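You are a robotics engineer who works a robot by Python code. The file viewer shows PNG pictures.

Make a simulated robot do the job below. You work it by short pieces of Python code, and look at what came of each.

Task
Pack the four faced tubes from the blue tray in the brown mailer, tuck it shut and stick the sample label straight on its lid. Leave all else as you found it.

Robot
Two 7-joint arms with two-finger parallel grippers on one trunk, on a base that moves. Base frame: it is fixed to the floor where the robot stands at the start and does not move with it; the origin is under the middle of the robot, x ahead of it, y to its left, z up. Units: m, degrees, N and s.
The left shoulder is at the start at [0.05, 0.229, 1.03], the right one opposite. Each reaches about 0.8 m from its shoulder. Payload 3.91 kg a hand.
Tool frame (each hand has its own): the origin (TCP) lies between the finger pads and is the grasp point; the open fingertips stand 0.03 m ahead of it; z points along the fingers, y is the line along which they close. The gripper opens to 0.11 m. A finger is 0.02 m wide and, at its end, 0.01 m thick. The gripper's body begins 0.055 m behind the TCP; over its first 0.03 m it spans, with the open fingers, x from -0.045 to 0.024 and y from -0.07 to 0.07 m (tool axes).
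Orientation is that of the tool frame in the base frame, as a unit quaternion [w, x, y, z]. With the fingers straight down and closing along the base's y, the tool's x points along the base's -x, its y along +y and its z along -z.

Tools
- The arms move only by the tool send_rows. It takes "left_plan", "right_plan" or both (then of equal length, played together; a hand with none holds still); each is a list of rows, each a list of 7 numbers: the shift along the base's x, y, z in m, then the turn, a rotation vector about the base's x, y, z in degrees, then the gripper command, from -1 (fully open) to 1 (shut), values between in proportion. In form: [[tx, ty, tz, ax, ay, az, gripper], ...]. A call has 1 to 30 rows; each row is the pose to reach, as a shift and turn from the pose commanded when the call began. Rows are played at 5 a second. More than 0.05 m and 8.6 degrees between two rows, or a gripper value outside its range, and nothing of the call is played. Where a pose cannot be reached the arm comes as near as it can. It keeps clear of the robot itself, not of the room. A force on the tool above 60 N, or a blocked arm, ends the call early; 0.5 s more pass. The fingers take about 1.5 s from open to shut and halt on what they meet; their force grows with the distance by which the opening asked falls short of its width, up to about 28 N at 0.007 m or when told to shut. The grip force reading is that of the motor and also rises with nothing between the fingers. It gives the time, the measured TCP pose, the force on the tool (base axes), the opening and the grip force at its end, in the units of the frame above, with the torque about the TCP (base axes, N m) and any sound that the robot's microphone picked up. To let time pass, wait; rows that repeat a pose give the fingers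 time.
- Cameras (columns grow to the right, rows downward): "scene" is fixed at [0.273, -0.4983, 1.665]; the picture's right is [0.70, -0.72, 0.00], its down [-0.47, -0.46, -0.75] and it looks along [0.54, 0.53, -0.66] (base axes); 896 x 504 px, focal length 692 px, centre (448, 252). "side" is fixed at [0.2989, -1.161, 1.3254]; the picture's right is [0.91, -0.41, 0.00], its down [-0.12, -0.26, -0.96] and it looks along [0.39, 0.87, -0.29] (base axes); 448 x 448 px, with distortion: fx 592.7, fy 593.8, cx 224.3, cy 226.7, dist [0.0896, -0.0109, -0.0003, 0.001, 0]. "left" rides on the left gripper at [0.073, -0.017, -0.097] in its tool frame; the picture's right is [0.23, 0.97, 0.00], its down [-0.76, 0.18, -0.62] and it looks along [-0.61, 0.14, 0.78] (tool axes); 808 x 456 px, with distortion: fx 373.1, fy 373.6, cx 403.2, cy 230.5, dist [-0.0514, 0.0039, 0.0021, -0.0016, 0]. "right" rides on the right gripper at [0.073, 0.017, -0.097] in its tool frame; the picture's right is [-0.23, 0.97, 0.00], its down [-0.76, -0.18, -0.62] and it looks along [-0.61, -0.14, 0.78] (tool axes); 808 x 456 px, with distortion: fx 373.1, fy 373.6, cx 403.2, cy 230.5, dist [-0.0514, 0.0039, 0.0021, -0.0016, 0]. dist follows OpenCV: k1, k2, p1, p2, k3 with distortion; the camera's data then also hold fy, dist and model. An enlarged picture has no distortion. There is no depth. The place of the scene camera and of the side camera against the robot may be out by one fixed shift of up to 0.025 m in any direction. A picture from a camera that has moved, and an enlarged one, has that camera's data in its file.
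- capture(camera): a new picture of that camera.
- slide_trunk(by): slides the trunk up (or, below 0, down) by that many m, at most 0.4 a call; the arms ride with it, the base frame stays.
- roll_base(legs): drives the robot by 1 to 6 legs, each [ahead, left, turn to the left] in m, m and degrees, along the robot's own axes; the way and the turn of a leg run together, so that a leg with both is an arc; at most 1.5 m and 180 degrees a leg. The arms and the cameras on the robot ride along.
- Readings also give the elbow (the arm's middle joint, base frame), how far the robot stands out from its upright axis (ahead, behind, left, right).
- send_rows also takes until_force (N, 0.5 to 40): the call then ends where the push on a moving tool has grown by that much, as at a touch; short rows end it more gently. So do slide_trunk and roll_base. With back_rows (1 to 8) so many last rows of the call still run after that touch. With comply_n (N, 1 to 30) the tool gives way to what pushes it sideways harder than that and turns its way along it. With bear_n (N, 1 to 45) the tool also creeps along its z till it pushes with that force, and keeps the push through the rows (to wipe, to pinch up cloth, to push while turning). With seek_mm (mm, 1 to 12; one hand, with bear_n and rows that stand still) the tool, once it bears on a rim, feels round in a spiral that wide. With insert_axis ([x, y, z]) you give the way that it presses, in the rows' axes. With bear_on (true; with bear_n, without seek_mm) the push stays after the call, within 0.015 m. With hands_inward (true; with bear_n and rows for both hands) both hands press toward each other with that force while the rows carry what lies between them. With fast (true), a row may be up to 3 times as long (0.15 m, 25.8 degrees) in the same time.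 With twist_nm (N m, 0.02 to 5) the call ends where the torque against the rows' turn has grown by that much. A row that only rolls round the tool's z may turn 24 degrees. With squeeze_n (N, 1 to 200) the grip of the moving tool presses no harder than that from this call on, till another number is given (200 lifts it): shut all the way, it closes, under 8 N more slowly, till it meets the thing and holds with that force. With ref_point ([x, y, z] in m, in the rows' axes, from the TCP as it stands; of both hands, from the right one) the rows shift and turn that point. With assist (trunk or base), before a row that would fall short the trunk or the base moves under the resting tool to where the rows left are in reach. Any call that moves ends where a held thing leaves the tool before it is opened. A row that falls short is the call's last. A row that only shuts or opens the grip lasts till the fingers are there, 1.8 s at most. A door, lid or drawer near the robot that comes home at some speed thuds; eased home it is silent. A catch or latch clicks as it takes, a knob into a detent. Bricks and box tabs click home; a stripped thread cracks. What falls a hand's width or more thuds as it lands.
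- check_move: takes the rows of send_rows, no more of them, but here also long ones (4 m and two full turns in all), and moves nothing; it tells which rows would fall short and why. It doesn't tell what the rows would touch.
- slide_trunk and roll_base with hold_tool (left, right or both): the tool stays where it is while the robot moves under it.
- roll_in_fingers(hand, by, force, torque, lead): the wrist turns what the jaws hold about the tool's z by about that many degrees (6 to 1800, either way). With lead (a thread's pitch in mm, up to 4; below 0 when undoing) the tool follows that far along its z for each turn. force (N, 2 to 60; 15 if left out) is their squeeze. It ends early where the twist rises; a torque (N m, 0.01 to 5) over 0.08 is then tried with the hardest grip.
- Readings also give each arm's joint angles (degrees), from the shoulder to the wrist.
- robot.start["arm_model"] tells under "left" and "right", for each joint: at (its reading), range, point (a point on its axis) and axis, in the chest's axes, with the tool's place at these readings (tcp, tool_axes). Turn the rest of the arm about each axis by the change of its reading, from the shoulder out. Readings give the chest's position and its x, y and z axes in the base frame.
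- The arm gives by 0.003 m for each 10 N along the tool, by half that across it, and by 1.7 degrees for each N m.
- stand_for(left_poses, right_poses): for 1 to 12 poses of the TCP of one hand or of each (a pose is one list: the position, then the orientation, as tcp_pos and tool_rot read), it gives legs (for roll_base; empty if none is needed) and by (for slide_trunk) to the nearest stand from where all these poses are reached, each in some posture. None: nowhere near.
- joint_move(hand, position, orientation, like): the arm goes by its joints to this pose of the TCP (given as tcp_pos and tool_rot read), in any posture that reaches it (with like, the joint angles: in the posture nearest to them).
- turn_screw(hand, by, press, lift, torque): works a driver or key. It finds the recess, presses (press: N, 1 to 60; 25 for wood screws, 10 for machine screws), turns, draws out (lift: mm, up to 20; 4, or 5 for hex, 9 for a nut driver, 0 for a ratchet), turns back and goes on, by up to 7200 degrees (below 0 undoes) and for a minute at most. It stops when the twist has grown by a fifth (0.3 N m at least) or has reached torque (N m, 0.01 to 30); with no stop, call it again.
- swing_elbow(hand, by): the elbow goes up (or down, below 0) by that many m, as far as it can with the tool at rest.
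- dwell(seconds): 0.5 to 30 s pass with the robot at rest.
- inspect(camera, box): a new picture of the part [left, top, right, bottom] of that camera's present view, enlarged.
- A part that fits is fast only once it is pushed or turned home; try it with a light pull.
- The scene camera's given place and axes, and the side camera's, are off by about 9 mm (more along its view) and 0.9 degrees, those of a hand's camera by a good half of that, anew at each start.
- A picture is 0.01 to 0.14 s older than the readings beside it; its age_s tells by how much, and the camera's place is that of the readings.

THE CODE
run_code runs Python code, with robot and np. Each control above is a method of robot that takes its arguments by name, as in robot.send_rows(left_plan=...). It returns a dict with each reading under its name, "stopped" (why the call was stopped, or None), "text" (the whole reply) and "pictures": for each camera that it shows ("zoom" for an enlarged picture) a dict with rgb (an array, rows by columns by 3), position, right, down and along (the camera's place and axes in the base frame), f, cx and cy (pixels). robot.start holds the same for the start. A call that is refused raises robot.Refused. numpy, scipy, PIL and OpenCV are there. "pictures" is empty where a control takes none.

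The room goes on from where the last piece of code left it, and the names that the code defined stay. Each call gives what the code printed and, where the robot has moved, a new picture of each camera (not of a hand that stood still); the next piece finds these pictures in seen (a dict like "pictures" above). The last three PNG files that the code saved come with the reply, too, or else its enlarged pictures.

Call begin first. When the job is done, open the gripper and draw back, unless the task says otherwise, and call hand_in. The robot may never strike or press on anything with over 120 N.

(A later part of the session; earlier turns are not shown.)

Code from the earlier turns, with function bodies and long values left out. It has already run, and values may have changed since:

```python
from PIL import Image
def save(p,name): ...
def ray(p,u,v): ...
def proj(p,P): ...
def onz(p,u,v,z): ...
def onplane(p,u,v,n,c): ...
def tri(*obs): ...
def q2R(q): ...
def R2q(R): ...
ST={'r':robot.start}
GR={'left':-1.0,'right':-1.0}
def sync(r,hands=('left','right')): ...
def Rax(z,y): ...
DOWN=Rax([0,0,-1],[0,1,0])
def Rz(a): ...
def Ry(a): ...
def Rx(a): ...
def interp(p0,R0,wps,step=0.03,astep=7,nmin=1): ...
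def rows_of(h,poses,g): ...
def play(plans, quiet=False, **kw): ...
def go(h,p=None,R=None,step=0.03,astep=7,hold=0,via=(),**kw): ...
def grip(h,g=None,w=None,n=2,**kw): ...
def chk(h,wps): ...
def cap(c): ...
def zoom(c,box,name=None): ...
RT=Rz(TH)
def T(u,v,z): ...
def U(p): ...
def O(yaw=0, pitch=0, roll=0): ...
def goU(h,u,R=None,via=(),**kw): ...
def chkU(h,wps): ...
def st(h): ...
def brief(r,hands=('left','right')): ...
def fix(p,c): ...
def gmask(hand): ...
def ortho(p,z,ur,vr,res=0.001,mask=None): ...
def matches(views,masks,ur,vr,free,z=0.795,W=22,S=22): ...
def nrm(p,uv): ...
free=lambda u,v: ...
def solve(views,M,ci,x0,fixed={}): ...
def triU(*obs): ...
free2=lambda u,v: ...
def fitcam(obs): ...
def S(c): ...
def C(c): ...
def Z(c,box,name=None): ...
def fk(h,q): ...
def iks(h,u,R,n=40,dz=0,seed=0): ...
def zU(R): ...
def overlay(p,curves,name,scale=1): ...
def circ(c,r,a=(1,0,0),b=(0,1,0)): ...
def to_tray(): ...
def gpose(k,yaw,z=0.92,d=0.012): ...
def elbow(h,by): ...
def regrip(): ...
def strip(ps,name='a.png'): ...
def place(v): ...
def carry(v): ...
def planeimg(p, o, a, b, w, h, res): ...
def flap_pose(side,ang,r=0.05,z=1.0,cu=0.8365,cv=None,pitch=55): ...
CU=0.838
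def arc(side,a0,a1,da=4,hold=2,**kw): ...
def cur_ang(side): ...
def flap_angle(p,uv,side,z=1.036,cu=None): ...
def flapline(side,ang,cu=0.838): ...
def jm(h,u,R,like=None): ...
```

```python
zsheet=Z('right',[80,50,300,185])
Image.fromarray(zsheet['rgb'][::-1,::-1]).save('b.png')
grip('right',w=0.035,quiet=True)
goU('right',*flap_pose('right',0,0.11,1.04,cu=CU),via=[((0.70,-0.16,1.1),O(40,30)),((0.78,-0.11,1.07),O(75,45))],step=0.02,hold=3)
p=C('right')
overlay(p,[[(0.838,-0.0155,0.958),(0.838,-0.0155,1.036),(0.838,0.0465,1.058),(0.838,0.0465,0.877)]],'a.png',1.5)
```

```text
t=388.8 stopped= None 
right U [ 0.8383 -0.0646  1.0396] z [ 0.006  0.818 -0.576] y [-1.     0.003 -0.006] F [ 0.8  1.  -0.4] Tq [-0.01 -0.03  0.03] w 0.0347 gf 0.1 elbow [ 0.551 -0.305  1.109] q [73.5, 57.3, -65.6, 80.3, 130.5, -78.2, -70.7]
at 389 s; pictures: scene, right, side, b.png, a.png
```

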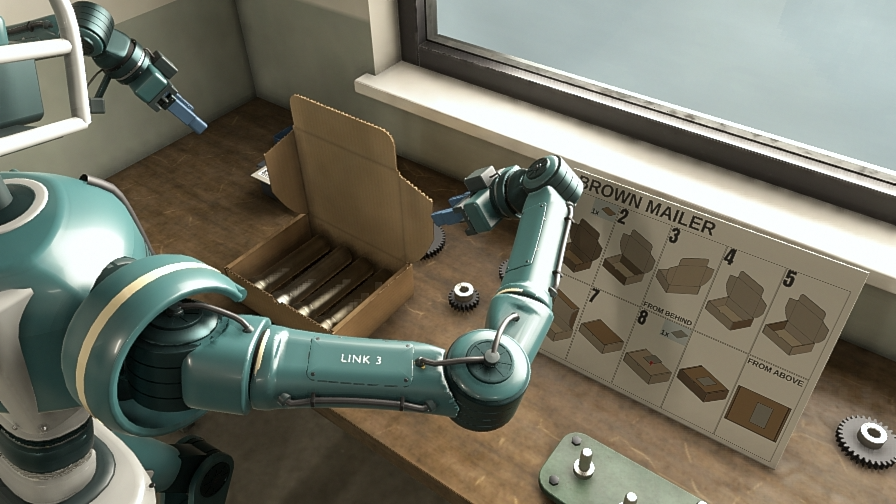

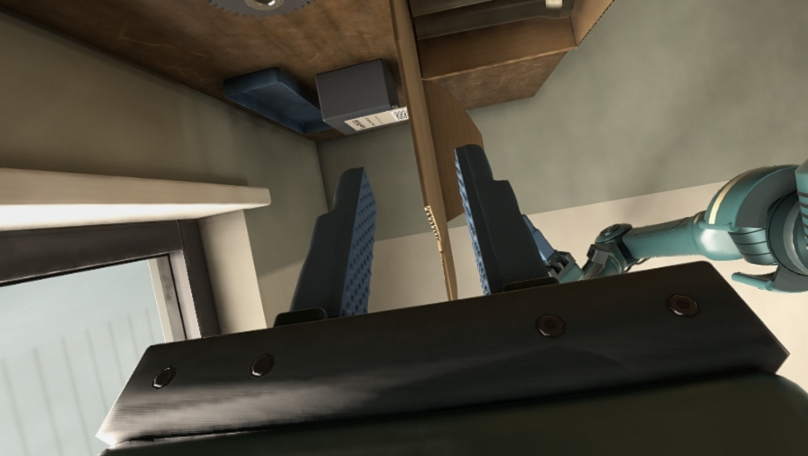

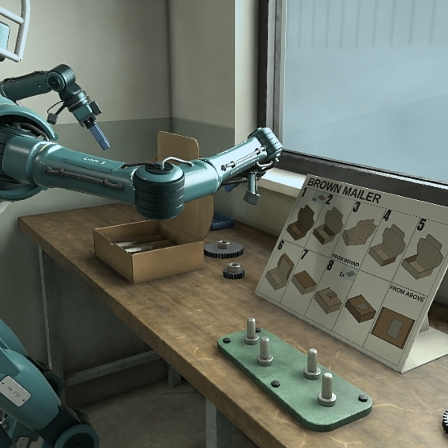

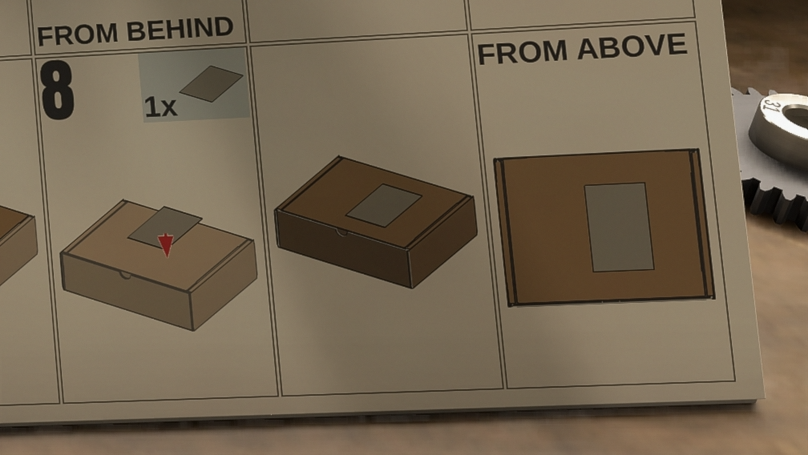

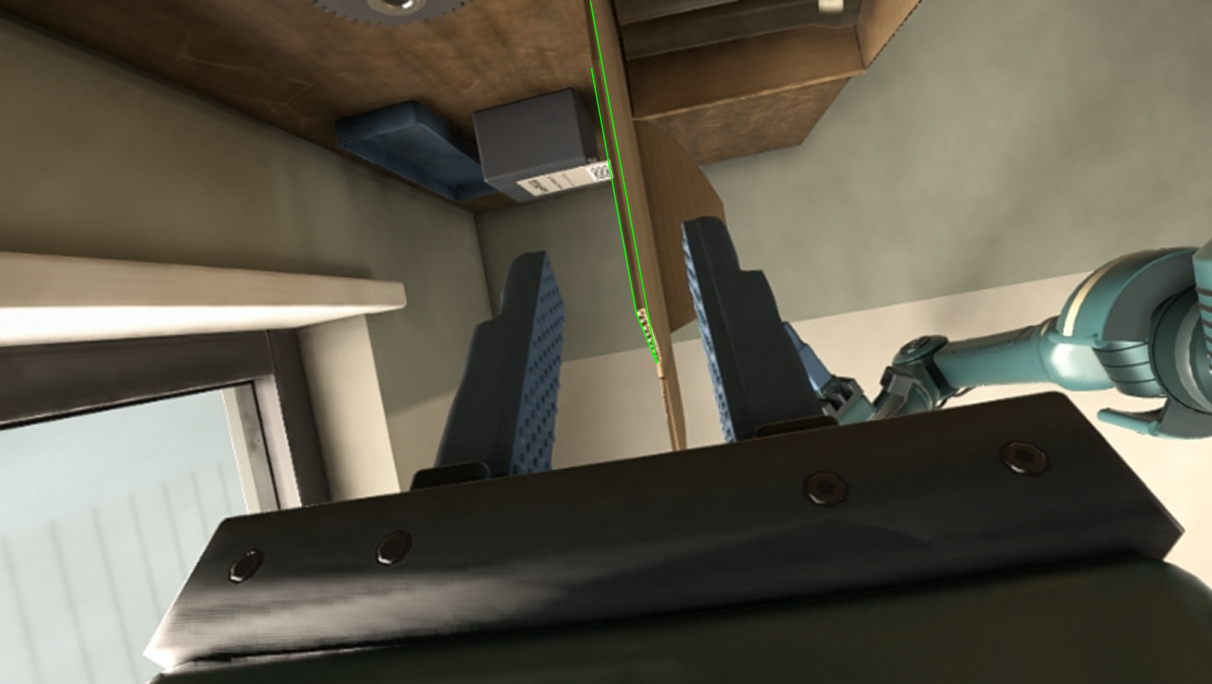

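```python
CU=0.8372
goU('right',*flap_pose('right',0,cu=CU),step=0.012,hold=2,until_force=5)
grip('right',w=0.006,n=4)
for a in (45,85,123):
    for k in range(3):
        a0=cur_ang('right')
        if a0<a-2: arc('right',a0,a,hold=2)
print(cur_ang('right'))
```

```text
t=392.2 stopped= None 
right U [ 0.8385 -0.0044  0.9994] z [ 0.009  0.817 -0.577] y [-1.     0.008 -0.005] F [ 0.7  1.  -0.4] Tq [ 0.    0.01 -0.01] w 0.0347 gf 0.0 elbow [ 0.57  -0.292  1.089] q [71.0, 53.3, -69.4, 85.1, 127.7, -68.3, -68.3]
t=393.6 stopped= None 
right U [ 0.8385 -0.0044  0.9994] z [ 0.008  0.818 -0.575] y [-1.     0.007 -0.004] F [ 0.7 -0.3  0.1] Tq [0.   0.01 0.02] w 0.0056 gf 0.0 elbow [ 0.57  -0.292  1.089] q [71.0, 53.2, -69.4, 85.1, 127.7, -68.3, -68.3]
t=396.5 stopped= None 
right U [0.8037 0.0093 0.9987] z [ 0.581  0.577 -0.573] y [-0.706  0.708 -0.003] F [-0.7 -1.7 -1.5] Tq [0.04 0.01 0.08] w 0.0062 gf 2.2 elbow [ 0.505 -0.335  1.12 ] q [74.7, 68.1, -81.3, 123.2, 67.5, -34.8, 18.0]
t=399.0 stopped= None 
right U [0.7882 0.0394 0.9999] z [ 0.817  0.068 -0.573] y [-0.083  0.997  0.001] F [ 1.4 -1.5 -0.7] Tq [-0.   -0.02  0.04] w 0.0055 gf 0.9 elbow [ 0.586 -0.271  1.076] q [70.4, 47.1, -78.6, 134.0, 24.2, -86.2, 78.9]
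t=401.7 stopped= None 
right U [0.7957 0.0727 0.9999] z [ 0.681 -0.452 -0.576] y [ 0.55   0.835 -0.005] F [ 0.  -1.1  1.6] Tq [ 0.01 -0.01  0.05] w 0.0055 gf 1.0 elbow [ 0.671 -0.139  1.152] q [90.7, 19.6, -98.8, 114.1, 42.1, -115.0, 120.8]
123.57503986224918
at 402 s; pictures: scene, right, side
```

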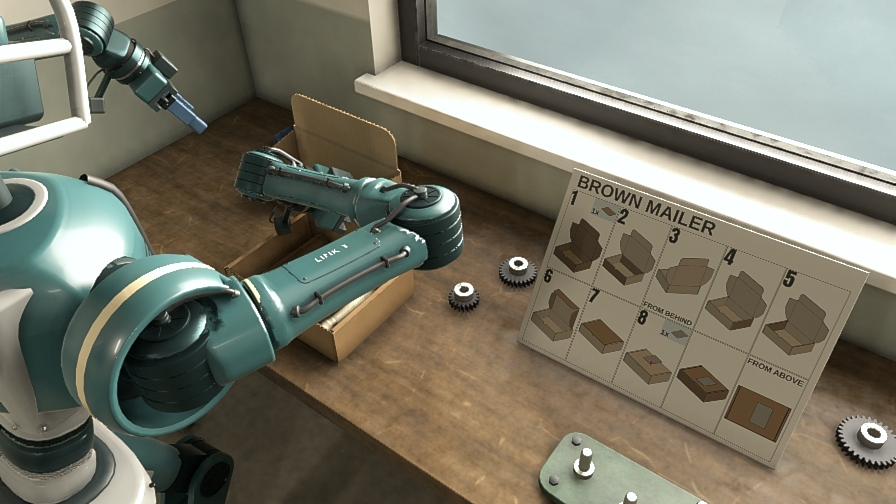

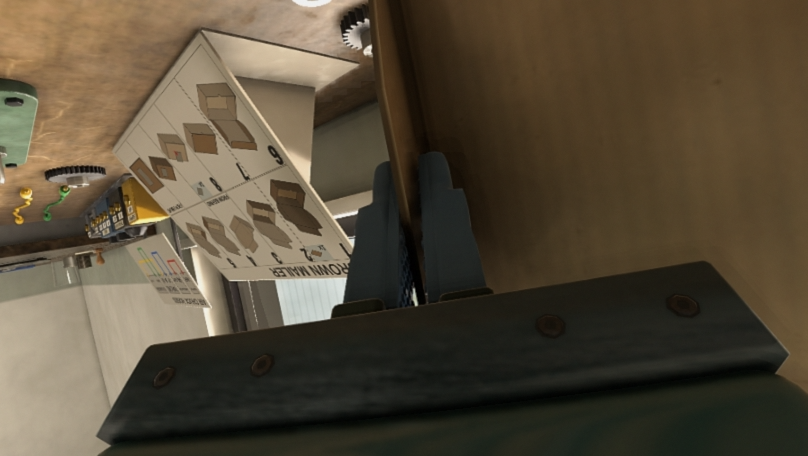

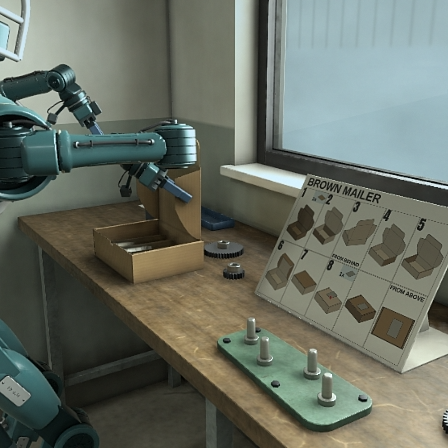

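```python
arc('right',123,108,hold=1)
GR['right']=1-2*0.06/0.11
arc('right',108,88,da=3,hold=3)
goU('right',*flap_pose('right',88,0.105,1.03,cu=CU),step=0.015,hold=3)
p=C('right')
overlay(p,[flapline('right',a,CU) for a in (70,80,90,100)]+[flapline('left',a) for a in (70,80,90)],'a.png',1.5)
p=C('left')
overlay(p,[flapline('right',a,CU) for a in (70,80,90,100)]+[flapline('left',a) for a in (70,80,90)],'b.png',1.5)
```

```text
t=402.8 stopped= None 
right U [0.7904 0.0635 0.9999] z [ 0.777 -0.259 -0.573] y [ 0.312  0.95  -0.005] F [ 0.8 -1.4  0.3] Tq [0.01 0.03 0.01] w 0.0054 gf 0.7 elbow [ 0.655 -0.184  1.177] q [96.6, 27.9, -104.5, 124.6, 39.0, -102.1, 114.9]
t=404.9 stopped= None 
right U [0.7882 0.0464 1.0007] z [ 0.819  0.02  -0.573] y [-0.028  1.    -0.005] F [ 0.2  0.2 -0.2] Tq [-0.   -0.02 -0.03] w 0.0597 gf 0.0 elbow [ 0.614 -0.25   1.182] q [99.1, 42.6, -108.5, 133.1, 30.5, -81.3, 100.1]
t=406.8 stopped= None 
right U [0.7346 0.0437 1.0306] z [ 0.819  0.019 -0.573] y [-0.026  1.    -0.004] F [ 0.8  0.7 -0.5] Tq [ 0.03 -0.01  0.02] w 0.0597 gf 0.0 elbow [ 0.608 -0.254  1.197] q [102.9, 43.7, -105.0, 143.8, 36.4, -89.9, 103.1]
at 407 s; pictures: scene, right, side, a.png, b.png
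```

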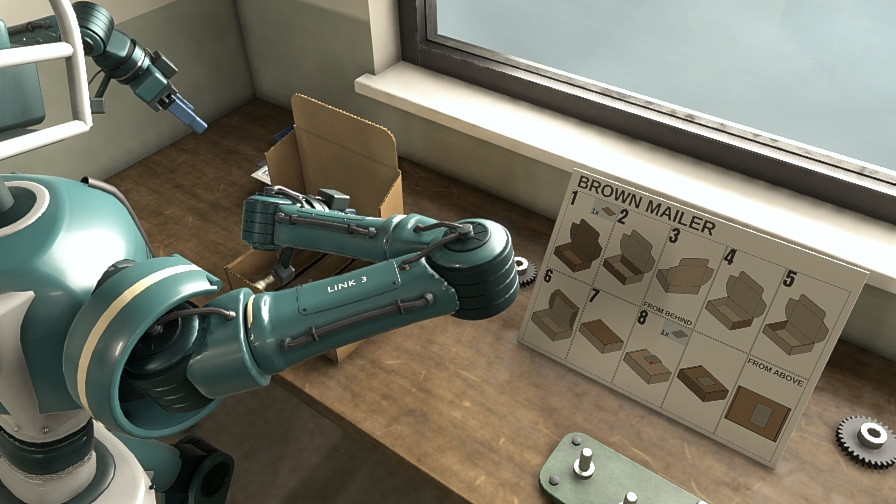

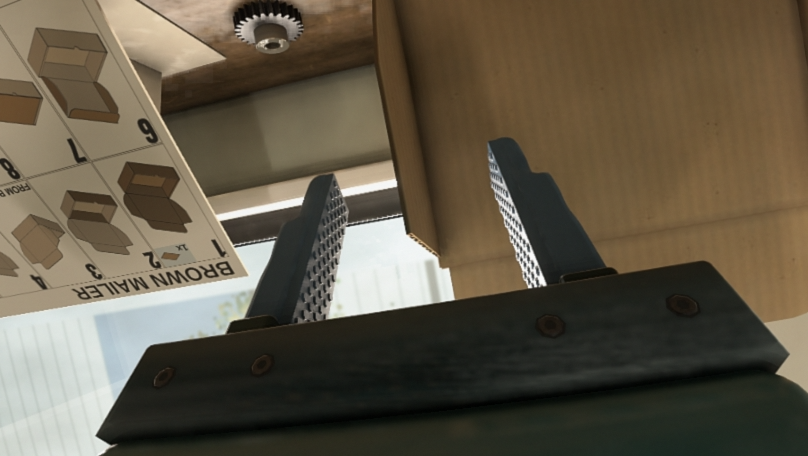

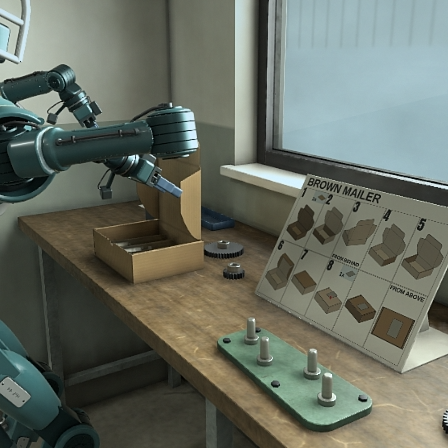

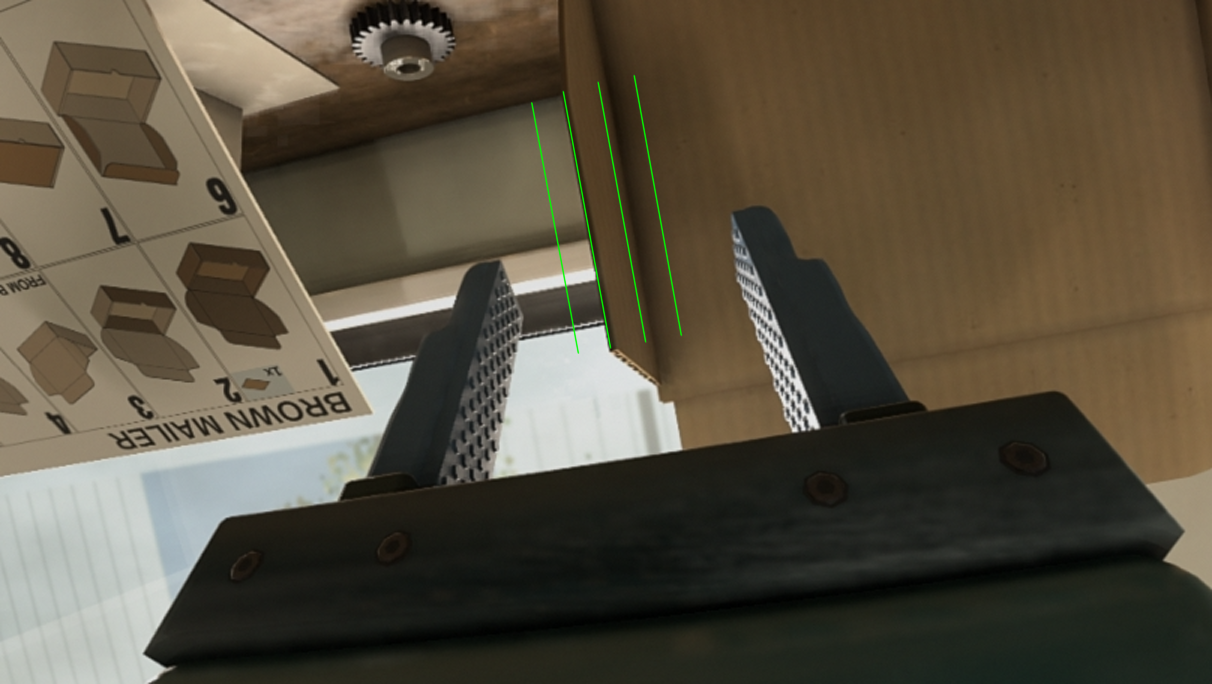

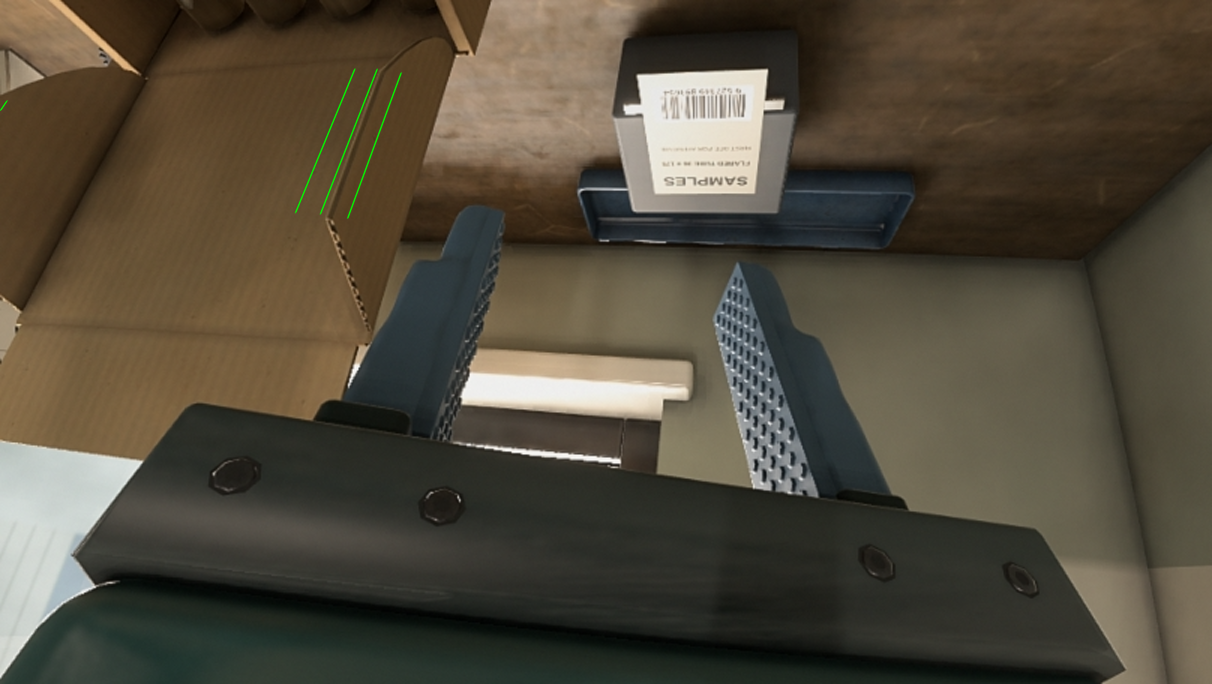

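```python
def tuck_pose(ang,r=0.052,v=0.14,roll=-90,tilt=0,cu=0.8378,cz=1.064):
    a=np.radians(ang); t=np.radians(tilt)
    return np.array([cu-r*np.sin(a),v,cz+r*np.cos(a)]),RT*Ry(-ang)*Rx(tilt)*Rz(roll)*DOWN
for roll,tilt in [(90,25),(-90,25),(90,0),(-90,0)]:
    print(roll,tilt,zU(tuck_pose(0,roll=roll,tilt=tilt)[1]))
    chkU('right',[((0.72,0.02,1.12),O(0,30)),((0.78,0.08,1.19),O(0,10,roll/2)),tuck_pose(0,0.11,roll=roll,tilt=tilt)]+[tuck_pose(a,roll=roll,tilt=tilt) for a in (0,25,50,75,100,75)]+[tuck_pose(65,0.11,roll=roll,tilt=tilt)])
```

```text
90 25 [-0.      0.4226 -0.9063]
every row is in reach
-90 25 [-0.      0.4226 -0.9063]
every row is in reach
90 0 [ 0.  0. -1.]
every row is in reach
-90 0 [ 0.  0. -1.]
every row is in reach
at 407 s; pictures: scene, side
```

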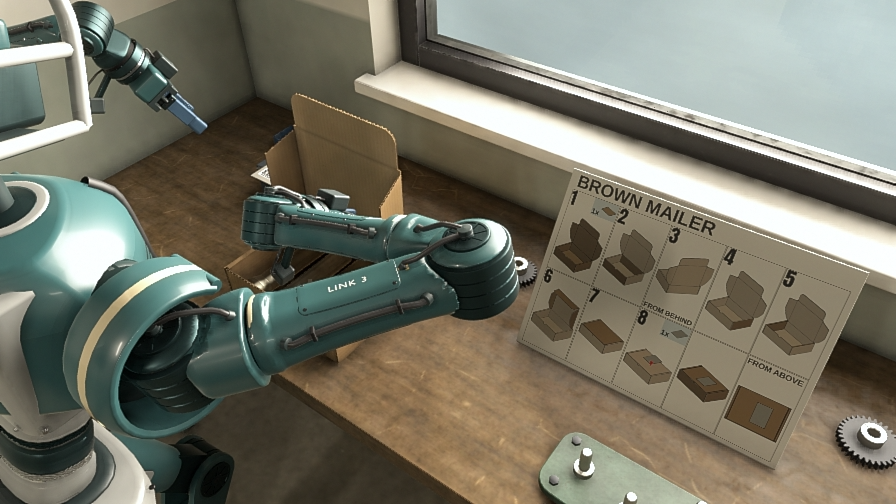

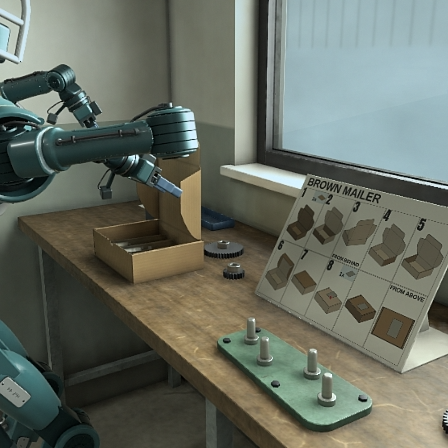

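```python
TK=dict(roll=90,tilt=15,v=0.16)
GR['right']=1-2*0.035/0.11
goU('right',*tuck_pose(0,0.112,**TK),via=[((0.72,0.02,1.12),O(0,30)),((0.77,0.09,1.20),O(0,10,45))],step=0.02,hold=3)
p=C('right')
overlay(p,[[(0.8378,0.07,1.13),(0.8378,0.26,1.13)],[(0.8378,0.05,1.064),(0.8378,0.28,1.064)]],'a.png',1.5)
```

```text
t=411.4 stopped= None 
right U [0.8389 0.1591 1.1736] z [ 0.004  0.26  -0.966] y [-1.     0.002 -0.004] F [-1.  -0.2  1.3] Tq [ 0.02 -0.01  0.02] w 0.0347 gf 0.1 elbow [ 0.664 -0.11   1.247] q [106.9, 13.5, -77.3, 65.4, 106.9, -98.9, -31.9]
at 411 s; pictures: scene, right, side, a.png
```

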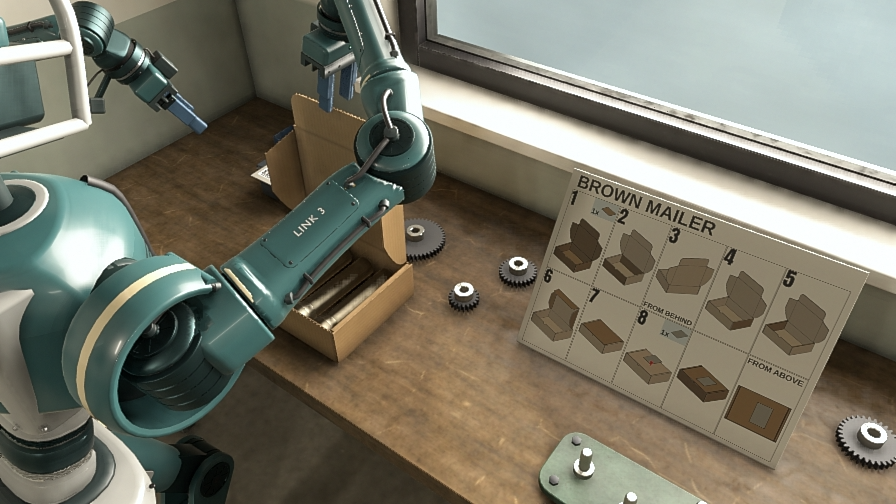

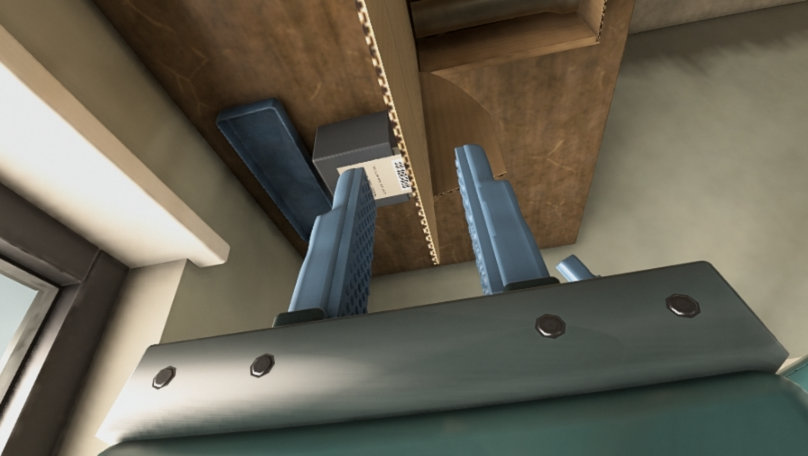

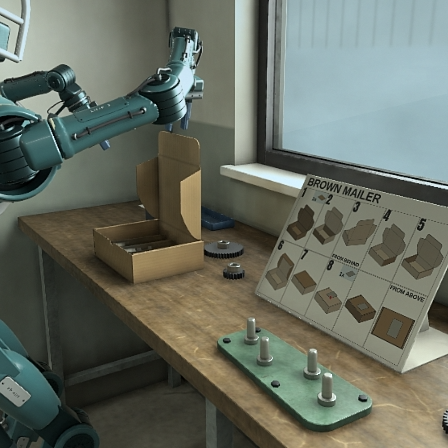

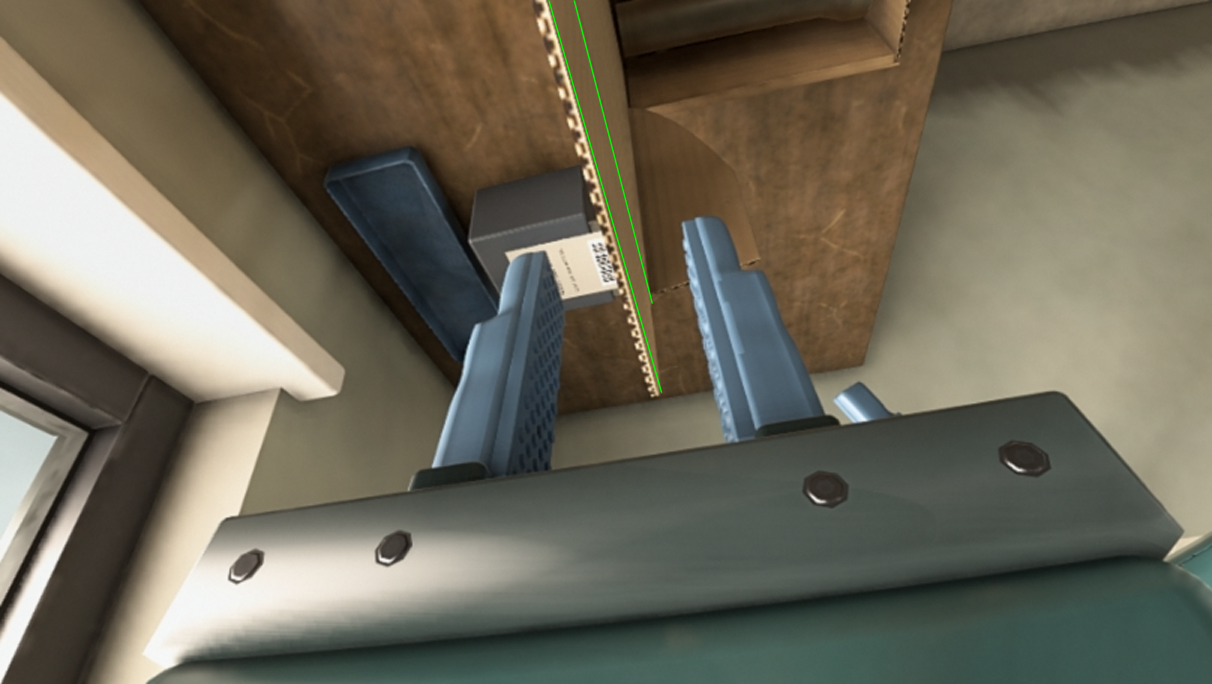

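```python
TK=dict(roll=90,tilt=15,v=0.16,cu=0.839)
goU('right',*tuck_pose(0,**TK),step=0.012,hold=2,until_force=5)
grip('right',w=0.001,n=4)
def tarc(a0,a1,da=4,hold=2):
    n=int(np.ceil(abs(a1-a0)/da)); ps=[]
    for a in np.linspace(a0,a1,n+1)[1:]:
        u,R=tuck_pose(a,**TK); ps.append((T(*u),R))
    return play({'right':ps+[ps[-1]]*hold})
def tang():
    z=zU(q2R(ST['r']['right_tool_rot'])); return np.degrees(np.arctan2(z[0],-z[2]))
tarc(0,25,hold=4); tarc(tang(),55,hold=4); print(tang())
```

```text
t=414.4 stopped= None 
right U [0.839  0.1598 1.1147] z [ 0.007  0.257 -0.966] y [-1.     0.007 -0.006] F [-0.6 -1.1  0.2] Tq [ 0.02 -0.    0.01] w 0.0347 gf 0.0 elbow [ 0.667 -0.12   1.214] q [101.7, 16.6, -80.3, 72.6, 104.5, -92.6, -30.2]
t=415.8 stopped= None 
right U [0.839  0.1598 1.1146] z [ 0.006  0.256 -0.967] y [-1.     0.005 -0.005] F [0.  0.2 0.9] Tq [-0.03  0.02  0.03] w 0.0024 gf 28.2 elbow [ 0.667 -0.12   1.214] q [101.7, 16.6, -80.3, 72.6, 104.6, -92.7, -30.3]
t=418.1 stopped= None 
right U [0.8175 0.1597 1.1115] z [ 0.399  0.255 -0.881] y [-0.911  0.003 -0.412] F [-1.1  2.7 -0.6] Tq [-0.    0.39 -0.05] w 0.0024 gf 28.1 elbow [ 0.654 -0.171  1.222] q [104.6, 25.8, -84.1, 99.7, 85.7, -78.9, -16.5]
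t=420.6 stopped= None 
right U [0.7966 0.1589 1.094 ] z [ 0.793  0.251 -0.555] y [-0.574  0.004 -0.819] F [-0.5  3.8  0. ] Tq [-0.19  0.27 -0.34] w 0.0024 gf 28.2 elbow [ 0.645 -0.189  1.209] q [103.3, 29.4, -93.3, 123.6, 45.3, -76.6, 5.6]
55.02871115818457
at 421 s; pictures: scene, right, side
```

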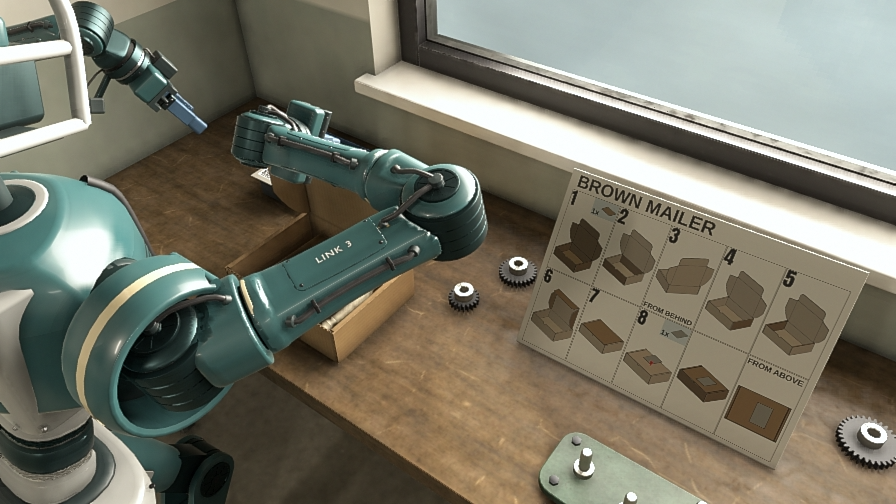

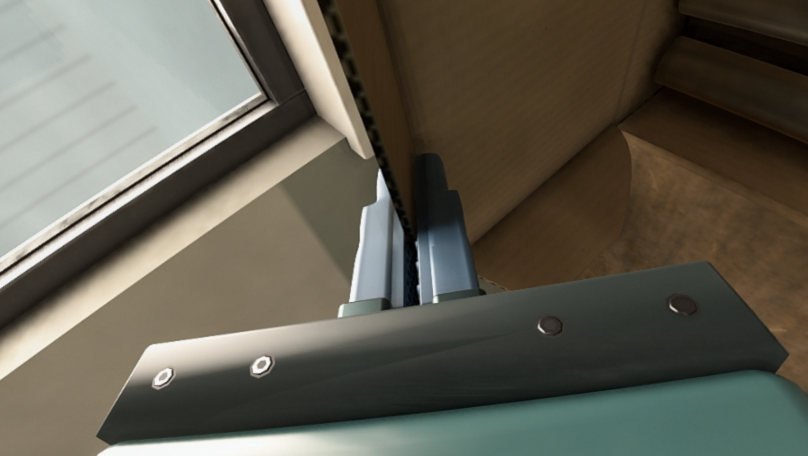

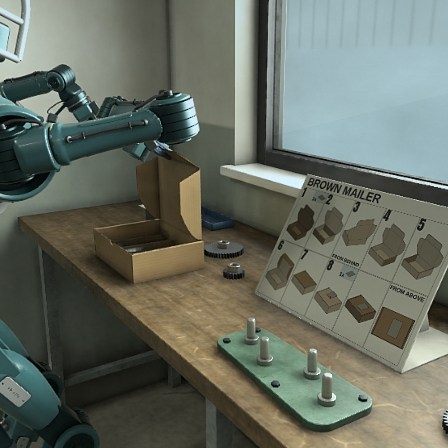

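```python
grip('right',g=1,n=4,squeeze_n=10)
tarc(tang(),78,hold=3); tarc(tang(),100,hold=3); print(tang())
zoom('side',[80,120,260,300],'a.png')
```

```text
t=421.6 stopped= None 
right U [0.7967 0.1588 1.0941] z [ 0.793  0.254 -0.554] y [-0.573  0.004 -0.819] F [-0.5  2.   0.5] Tq [-0.03  0.21 -0.02] w 0.0025 gf 12.2 elbow [ 0.645 -0.189  1.209] q [103.3, 29.5, -93.2, 123.6, 45.4, -76.4, 5.4]
t=423.5 stopped= None 
right U [0.7866 0.1599 1.0757] z [ 0.946  0.251 -0.202] y [-0.21   0.004 -0.978] F [-1.2  1.3  1.9] Tq [ 0.01  0.14 -0.02] w 0.0025 gf 11.3 elbow [ 0.659 -0.177  1.18 ] q [97.9, 26.9, -105.1, 130.8, 9.0, -86.1, 16.1]
t=425.4 stopped= None 
right U [0.7883 0.1599 1.0544] z [0.951 0.256 0.172] y [ 0.176  0.005 -0.984] F [-1.2  0.8  3.4] Tq [-0.03  0.01 -0.02] w 0.0025 gf 11.2 elbow [ 0.67  -0.152  1.153] q [91.7, 21.9, -119.8, 125.2, -24.8, -95.8, 21.4]
100.22344057208889
at 425 s; pictures: scene, right, side, a.png
```

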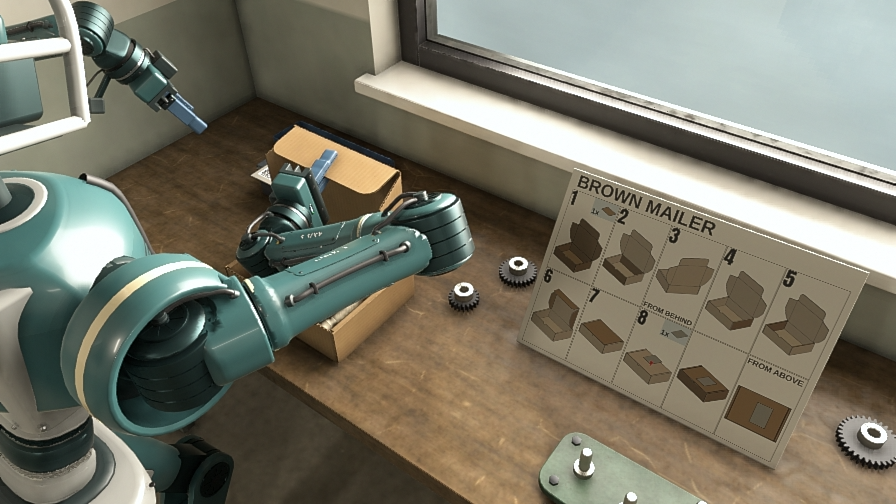

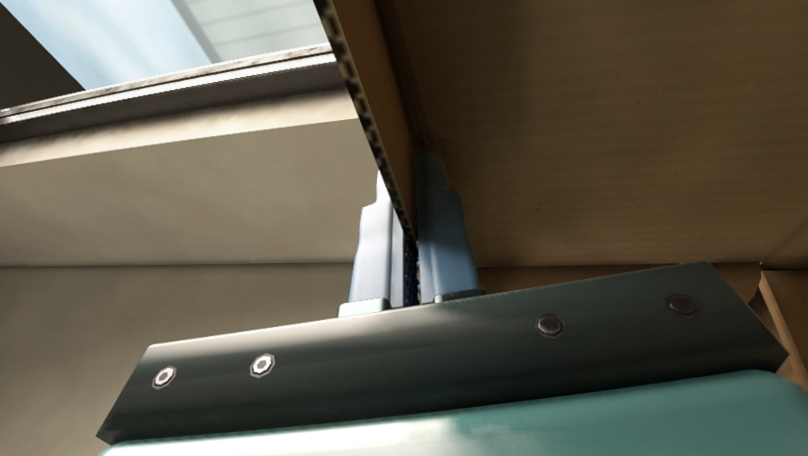

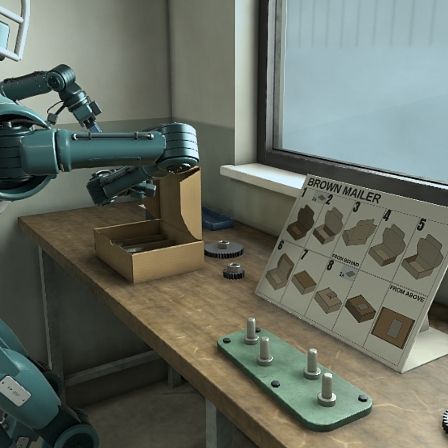

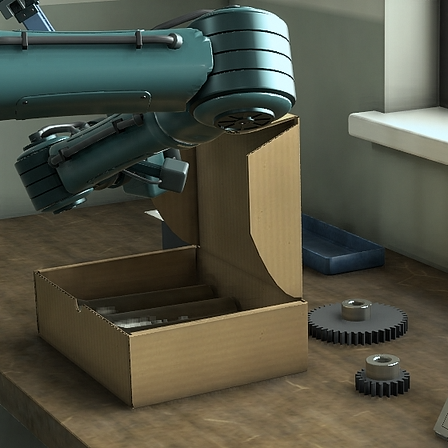

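```python
tarc(100,78,hold=1)
grip('right',w=0.05,n=3)
tarc(78,66,hold=1)
goU('right',*tuck_pose(62,0.112,**TK),step=0.012,hold=2)
goU('right',(0.70,-0.12,1.10),O(60,35),via=[((0.72,0.05,1.14),O(40,40,30))],step=0.02,hold=2)
p=C('right'); zoom('scene',[200,70,460,330],'a.png'); zoom('side',[80,120,260,300],'b.png')
```

```text
t=427.0 stopped= None 
right U [0.788  0.1598 1.0737] z [ 0.948  0.251 -0.195] y [-0.202  0.004 -0.979] F [-0.7  0.3  1.3] Tq [0.   0.01 0.  ] w 0.0025 gf 11.3 elbow [ 0.658 -0.175  1.183] q [98.2, 26.7, -105.6, 130.7, 8.5, -86.1, 16.5]
t=428.3 stopped= None 
right U [0.788  0.1588 1.0741] z [ 0.948  0.251 -0.197] y [-0.204  0.002 -0.979] F [0.  0.1 0.3] Tq [ 0.02 -0.    0.  ] w 0.0501 gf 0.1 elbow [ 0.658 -0.175  1.183] q [98.2, 26.7, -105.6, 130.6, 8.6, -86.0, 16.4]
t=429.4 stopped= None 
right U [0.7922 0.1596 1.0837] z [ 0.887  0.251 -0.388] y [-0.402  0.003 -0.916] F [-0.  -0.1 -0.7] Tq [-0.01  0.01 -0.02] w 0.0501 gf 0.0 elbow [ 0.649 -0.182  1.204] q [101.4, 28.5, -99.2, 128.4, 27.4, -80.2, 12.3]
t=431.1 stopped= None 
right U [0.74   0.1585 1.116 ] z [ 0.858  0.255 -0.447] y [-0.463  0.005 -0.886] F [0.3 0.3 0.7] Tq [-0.02  0.   -0.01] w 0.0501 gf 0.0 elbow [ 0.645 -0.181  1.232] q [106.6, 27.7, -92.3, 135.6, 40.7, -87.6, 14.0]
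t=434.9 stopped= None 
right U [ 0.6988 -0.12    1.0983] z [ 0.287  0.493 -0.821] y [-0.864  0.503  0.   ] F [-0.4  0.4 -0.5] Tq [ 0.04  0.   -0.02] w 0.0501 gf 0.1 elbow [ 0.405 -0.364  1.16 ] q [91.4, 88.4, -70.2, 122.1, 115.4, -75.8, -23.4]
at 435 s; pictures: scene, right, side, a.png, b.png
```

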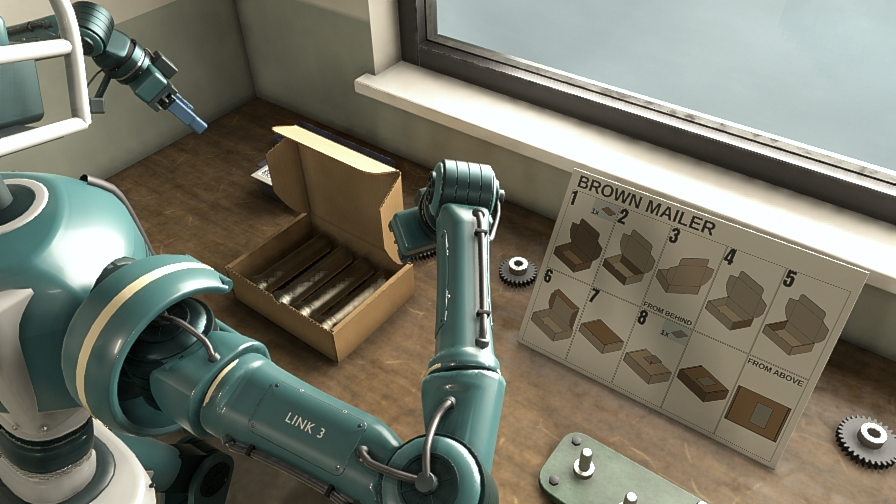

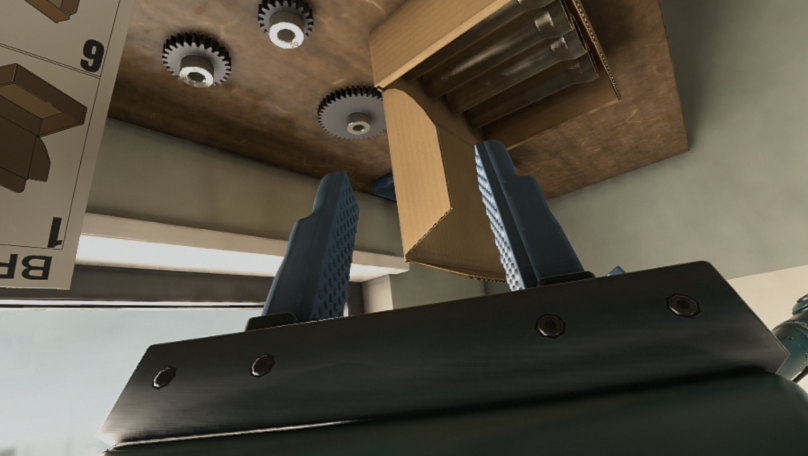

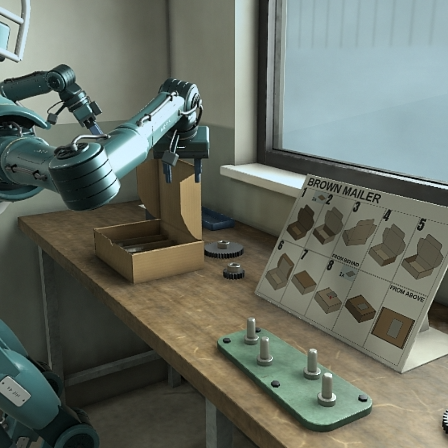

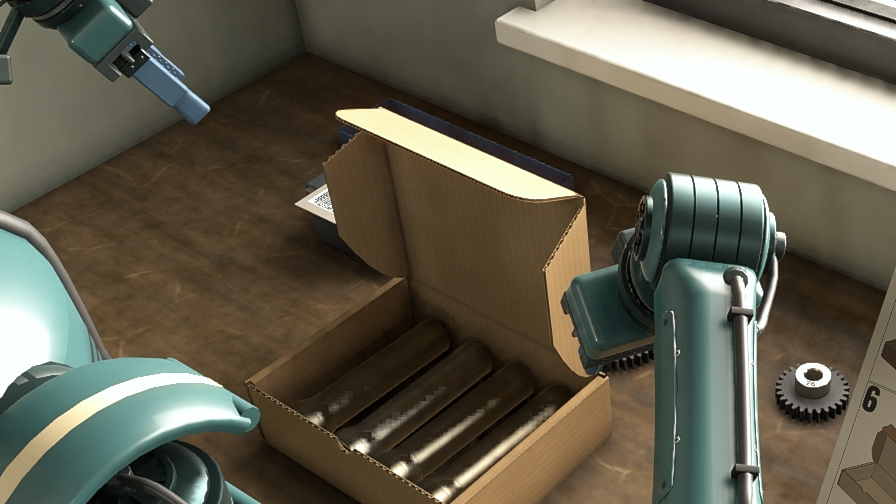

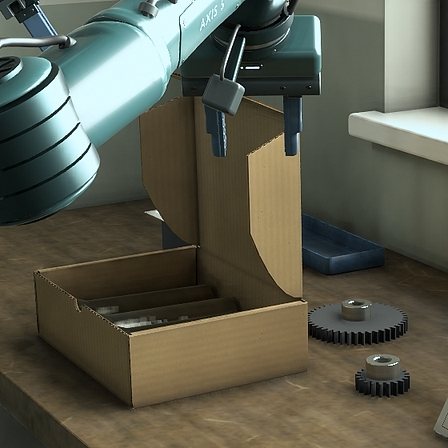

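```python
GR['right']=-1
goU('right',(0.73,-0.13,1.0),O(90,58),step=0.02,hold=1)
HU,HZ=0.8385,0.8765
RL=O(-90,12)
def lid_pose(th,R=0.165,v=0.21,off=0.0):
    t=np.radians(th)
    c=np.array([HU-R*np.cos(t)+(0.002+off)*np.sin(t)+0.010,v,HZ+R*np.sin(t)+(0.002+off)*np.cos(t)+0.002])
    return c-0.03*zU(RL),RL
grip('left',g=1,squeeze_n=20,quiet=True)
chkU('left',[((0.80,0.33,1.17),O(-70,15)),((0.872,0.216,1.15),RL),lid_pose(98)]+[lid_pose(t) for t in (70,50,30,10,0)])
```

```text
t=436.6 stopped= None 
right U [ 0.7323 -0.1311  0.9998] z [ 0.004  0.849 -0.528] y [-1.     0.004 -0.002] F [-0.9 -0.3  0.2] Tq [ 0.03  0.02 -0.02] w 0.1098 gf 0.0 elbow [ 0.441 -0.36   1.132] q [73.9, 81.3, -81.2, 97.8, 145.1, -71.8, -86.8]
every row is in reach
at 439 s; pictures: scene, right, left, side
```

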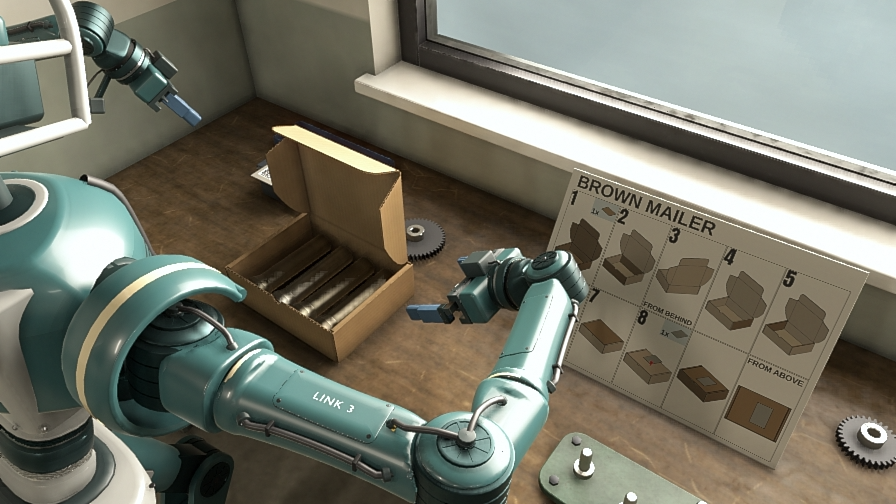

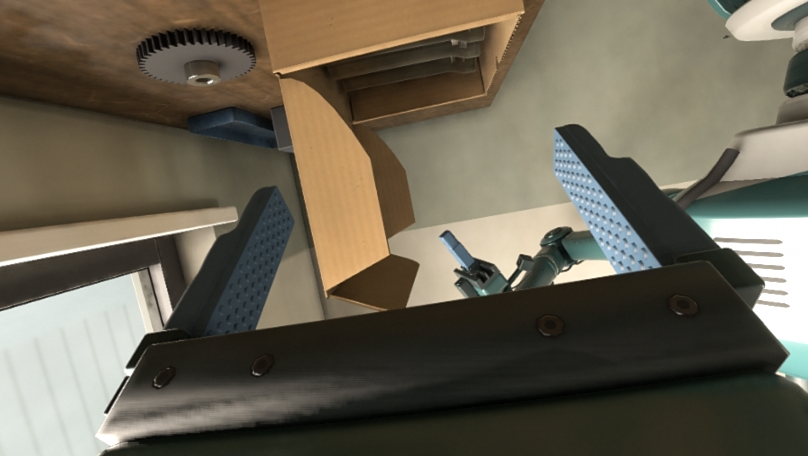

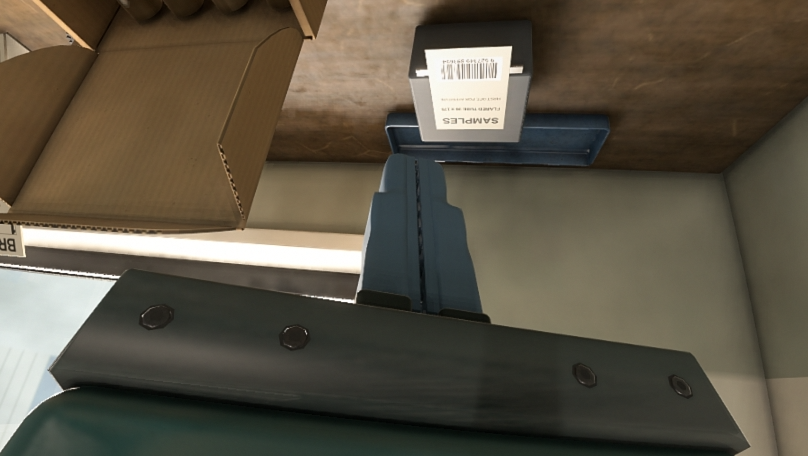

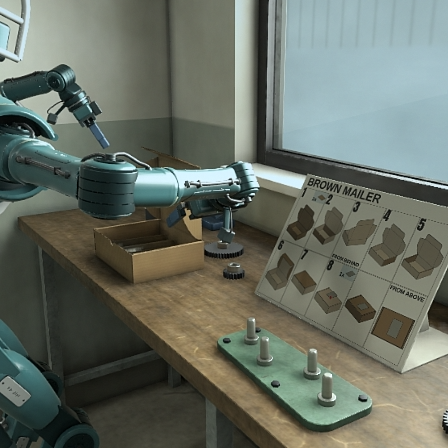

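```python
goU('left',*lid_pose(98),via=[((0.80,0.33,1.17),O(-70,15)),((0.872,0.216,1.15),RL)],step=0.02,hold=1)
def larc(a0,a1,da=2,hold=3,fkw={},**kw):
    n=int(np.ceil(abs(a1-a0)/da)); ps=[]
    for a in np.linspace(a0,a1,n+1)[1:]:
        u,R=lid_pose(a,**kw); ps.append((T(*u),R))
    return play({'left':ps+[ps[-1]]*hold},**fkw)
def sideview(name,c='right',v=0.045):
    p=C(c); Image.fromarray(planeimg(p,(0.56,v,1.12),(1,0,0),(0,0,-1),900,800,0.0004)).save(name); return p
larc(98,72,fkw=dict(until_force=5)); 
r=larc(72,60,fkw=dict(until_force=5))
sideview('a.png'); zoom('scene',[200,120,460,370],'b.png')
```

```text
t=443.0 stopped= None 
left U [0.8759 0.2155 1.0711] z [-0.005 -0.208 -0.978] y [ 1.    -0.002 -0.004] F [ 0.3  0.2 -0.4] Tq [-0.02  0.   -0.02] w 0.0002 gf 0.2 elbow [0.666 0.466 1.214] q [101.5, 15.7, -90.0, 65.0, 106.7, -88.4, -40.1]
t=446.8 stopped= None 
left U [0.802  0.2163 1.0677] z [-0.002 -0.209 -0.978] y [ 1.    -0.001 -0.002] F [1.6 1.2 0. ] Tq [ 0.02 -0.03 -0.05] w 0.0002 gf 0.2 elbow [0.652 0.513 1.219] q [102.8, 24.6, -89.7, 88.2, 106.8, -85.2, -26.0]
t=448.9 stopped= None 
left U [0.7722 0.2156 1.0545] z [ 0.001 -0.209 -0.978] y [ 1.    -0.001  0.001] F [ 3.  -1.1  1.9] Tq [-0.02 -0.09  0.02] w 0.0002 gf 0.1 elbow [0.649 0.528 1.212] q [102.0, 27.3, -89.7, 96.6, 105.5, -83.1, -20.6]
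at 449 s; pictures: scene, left, side, a.png, b.png
```

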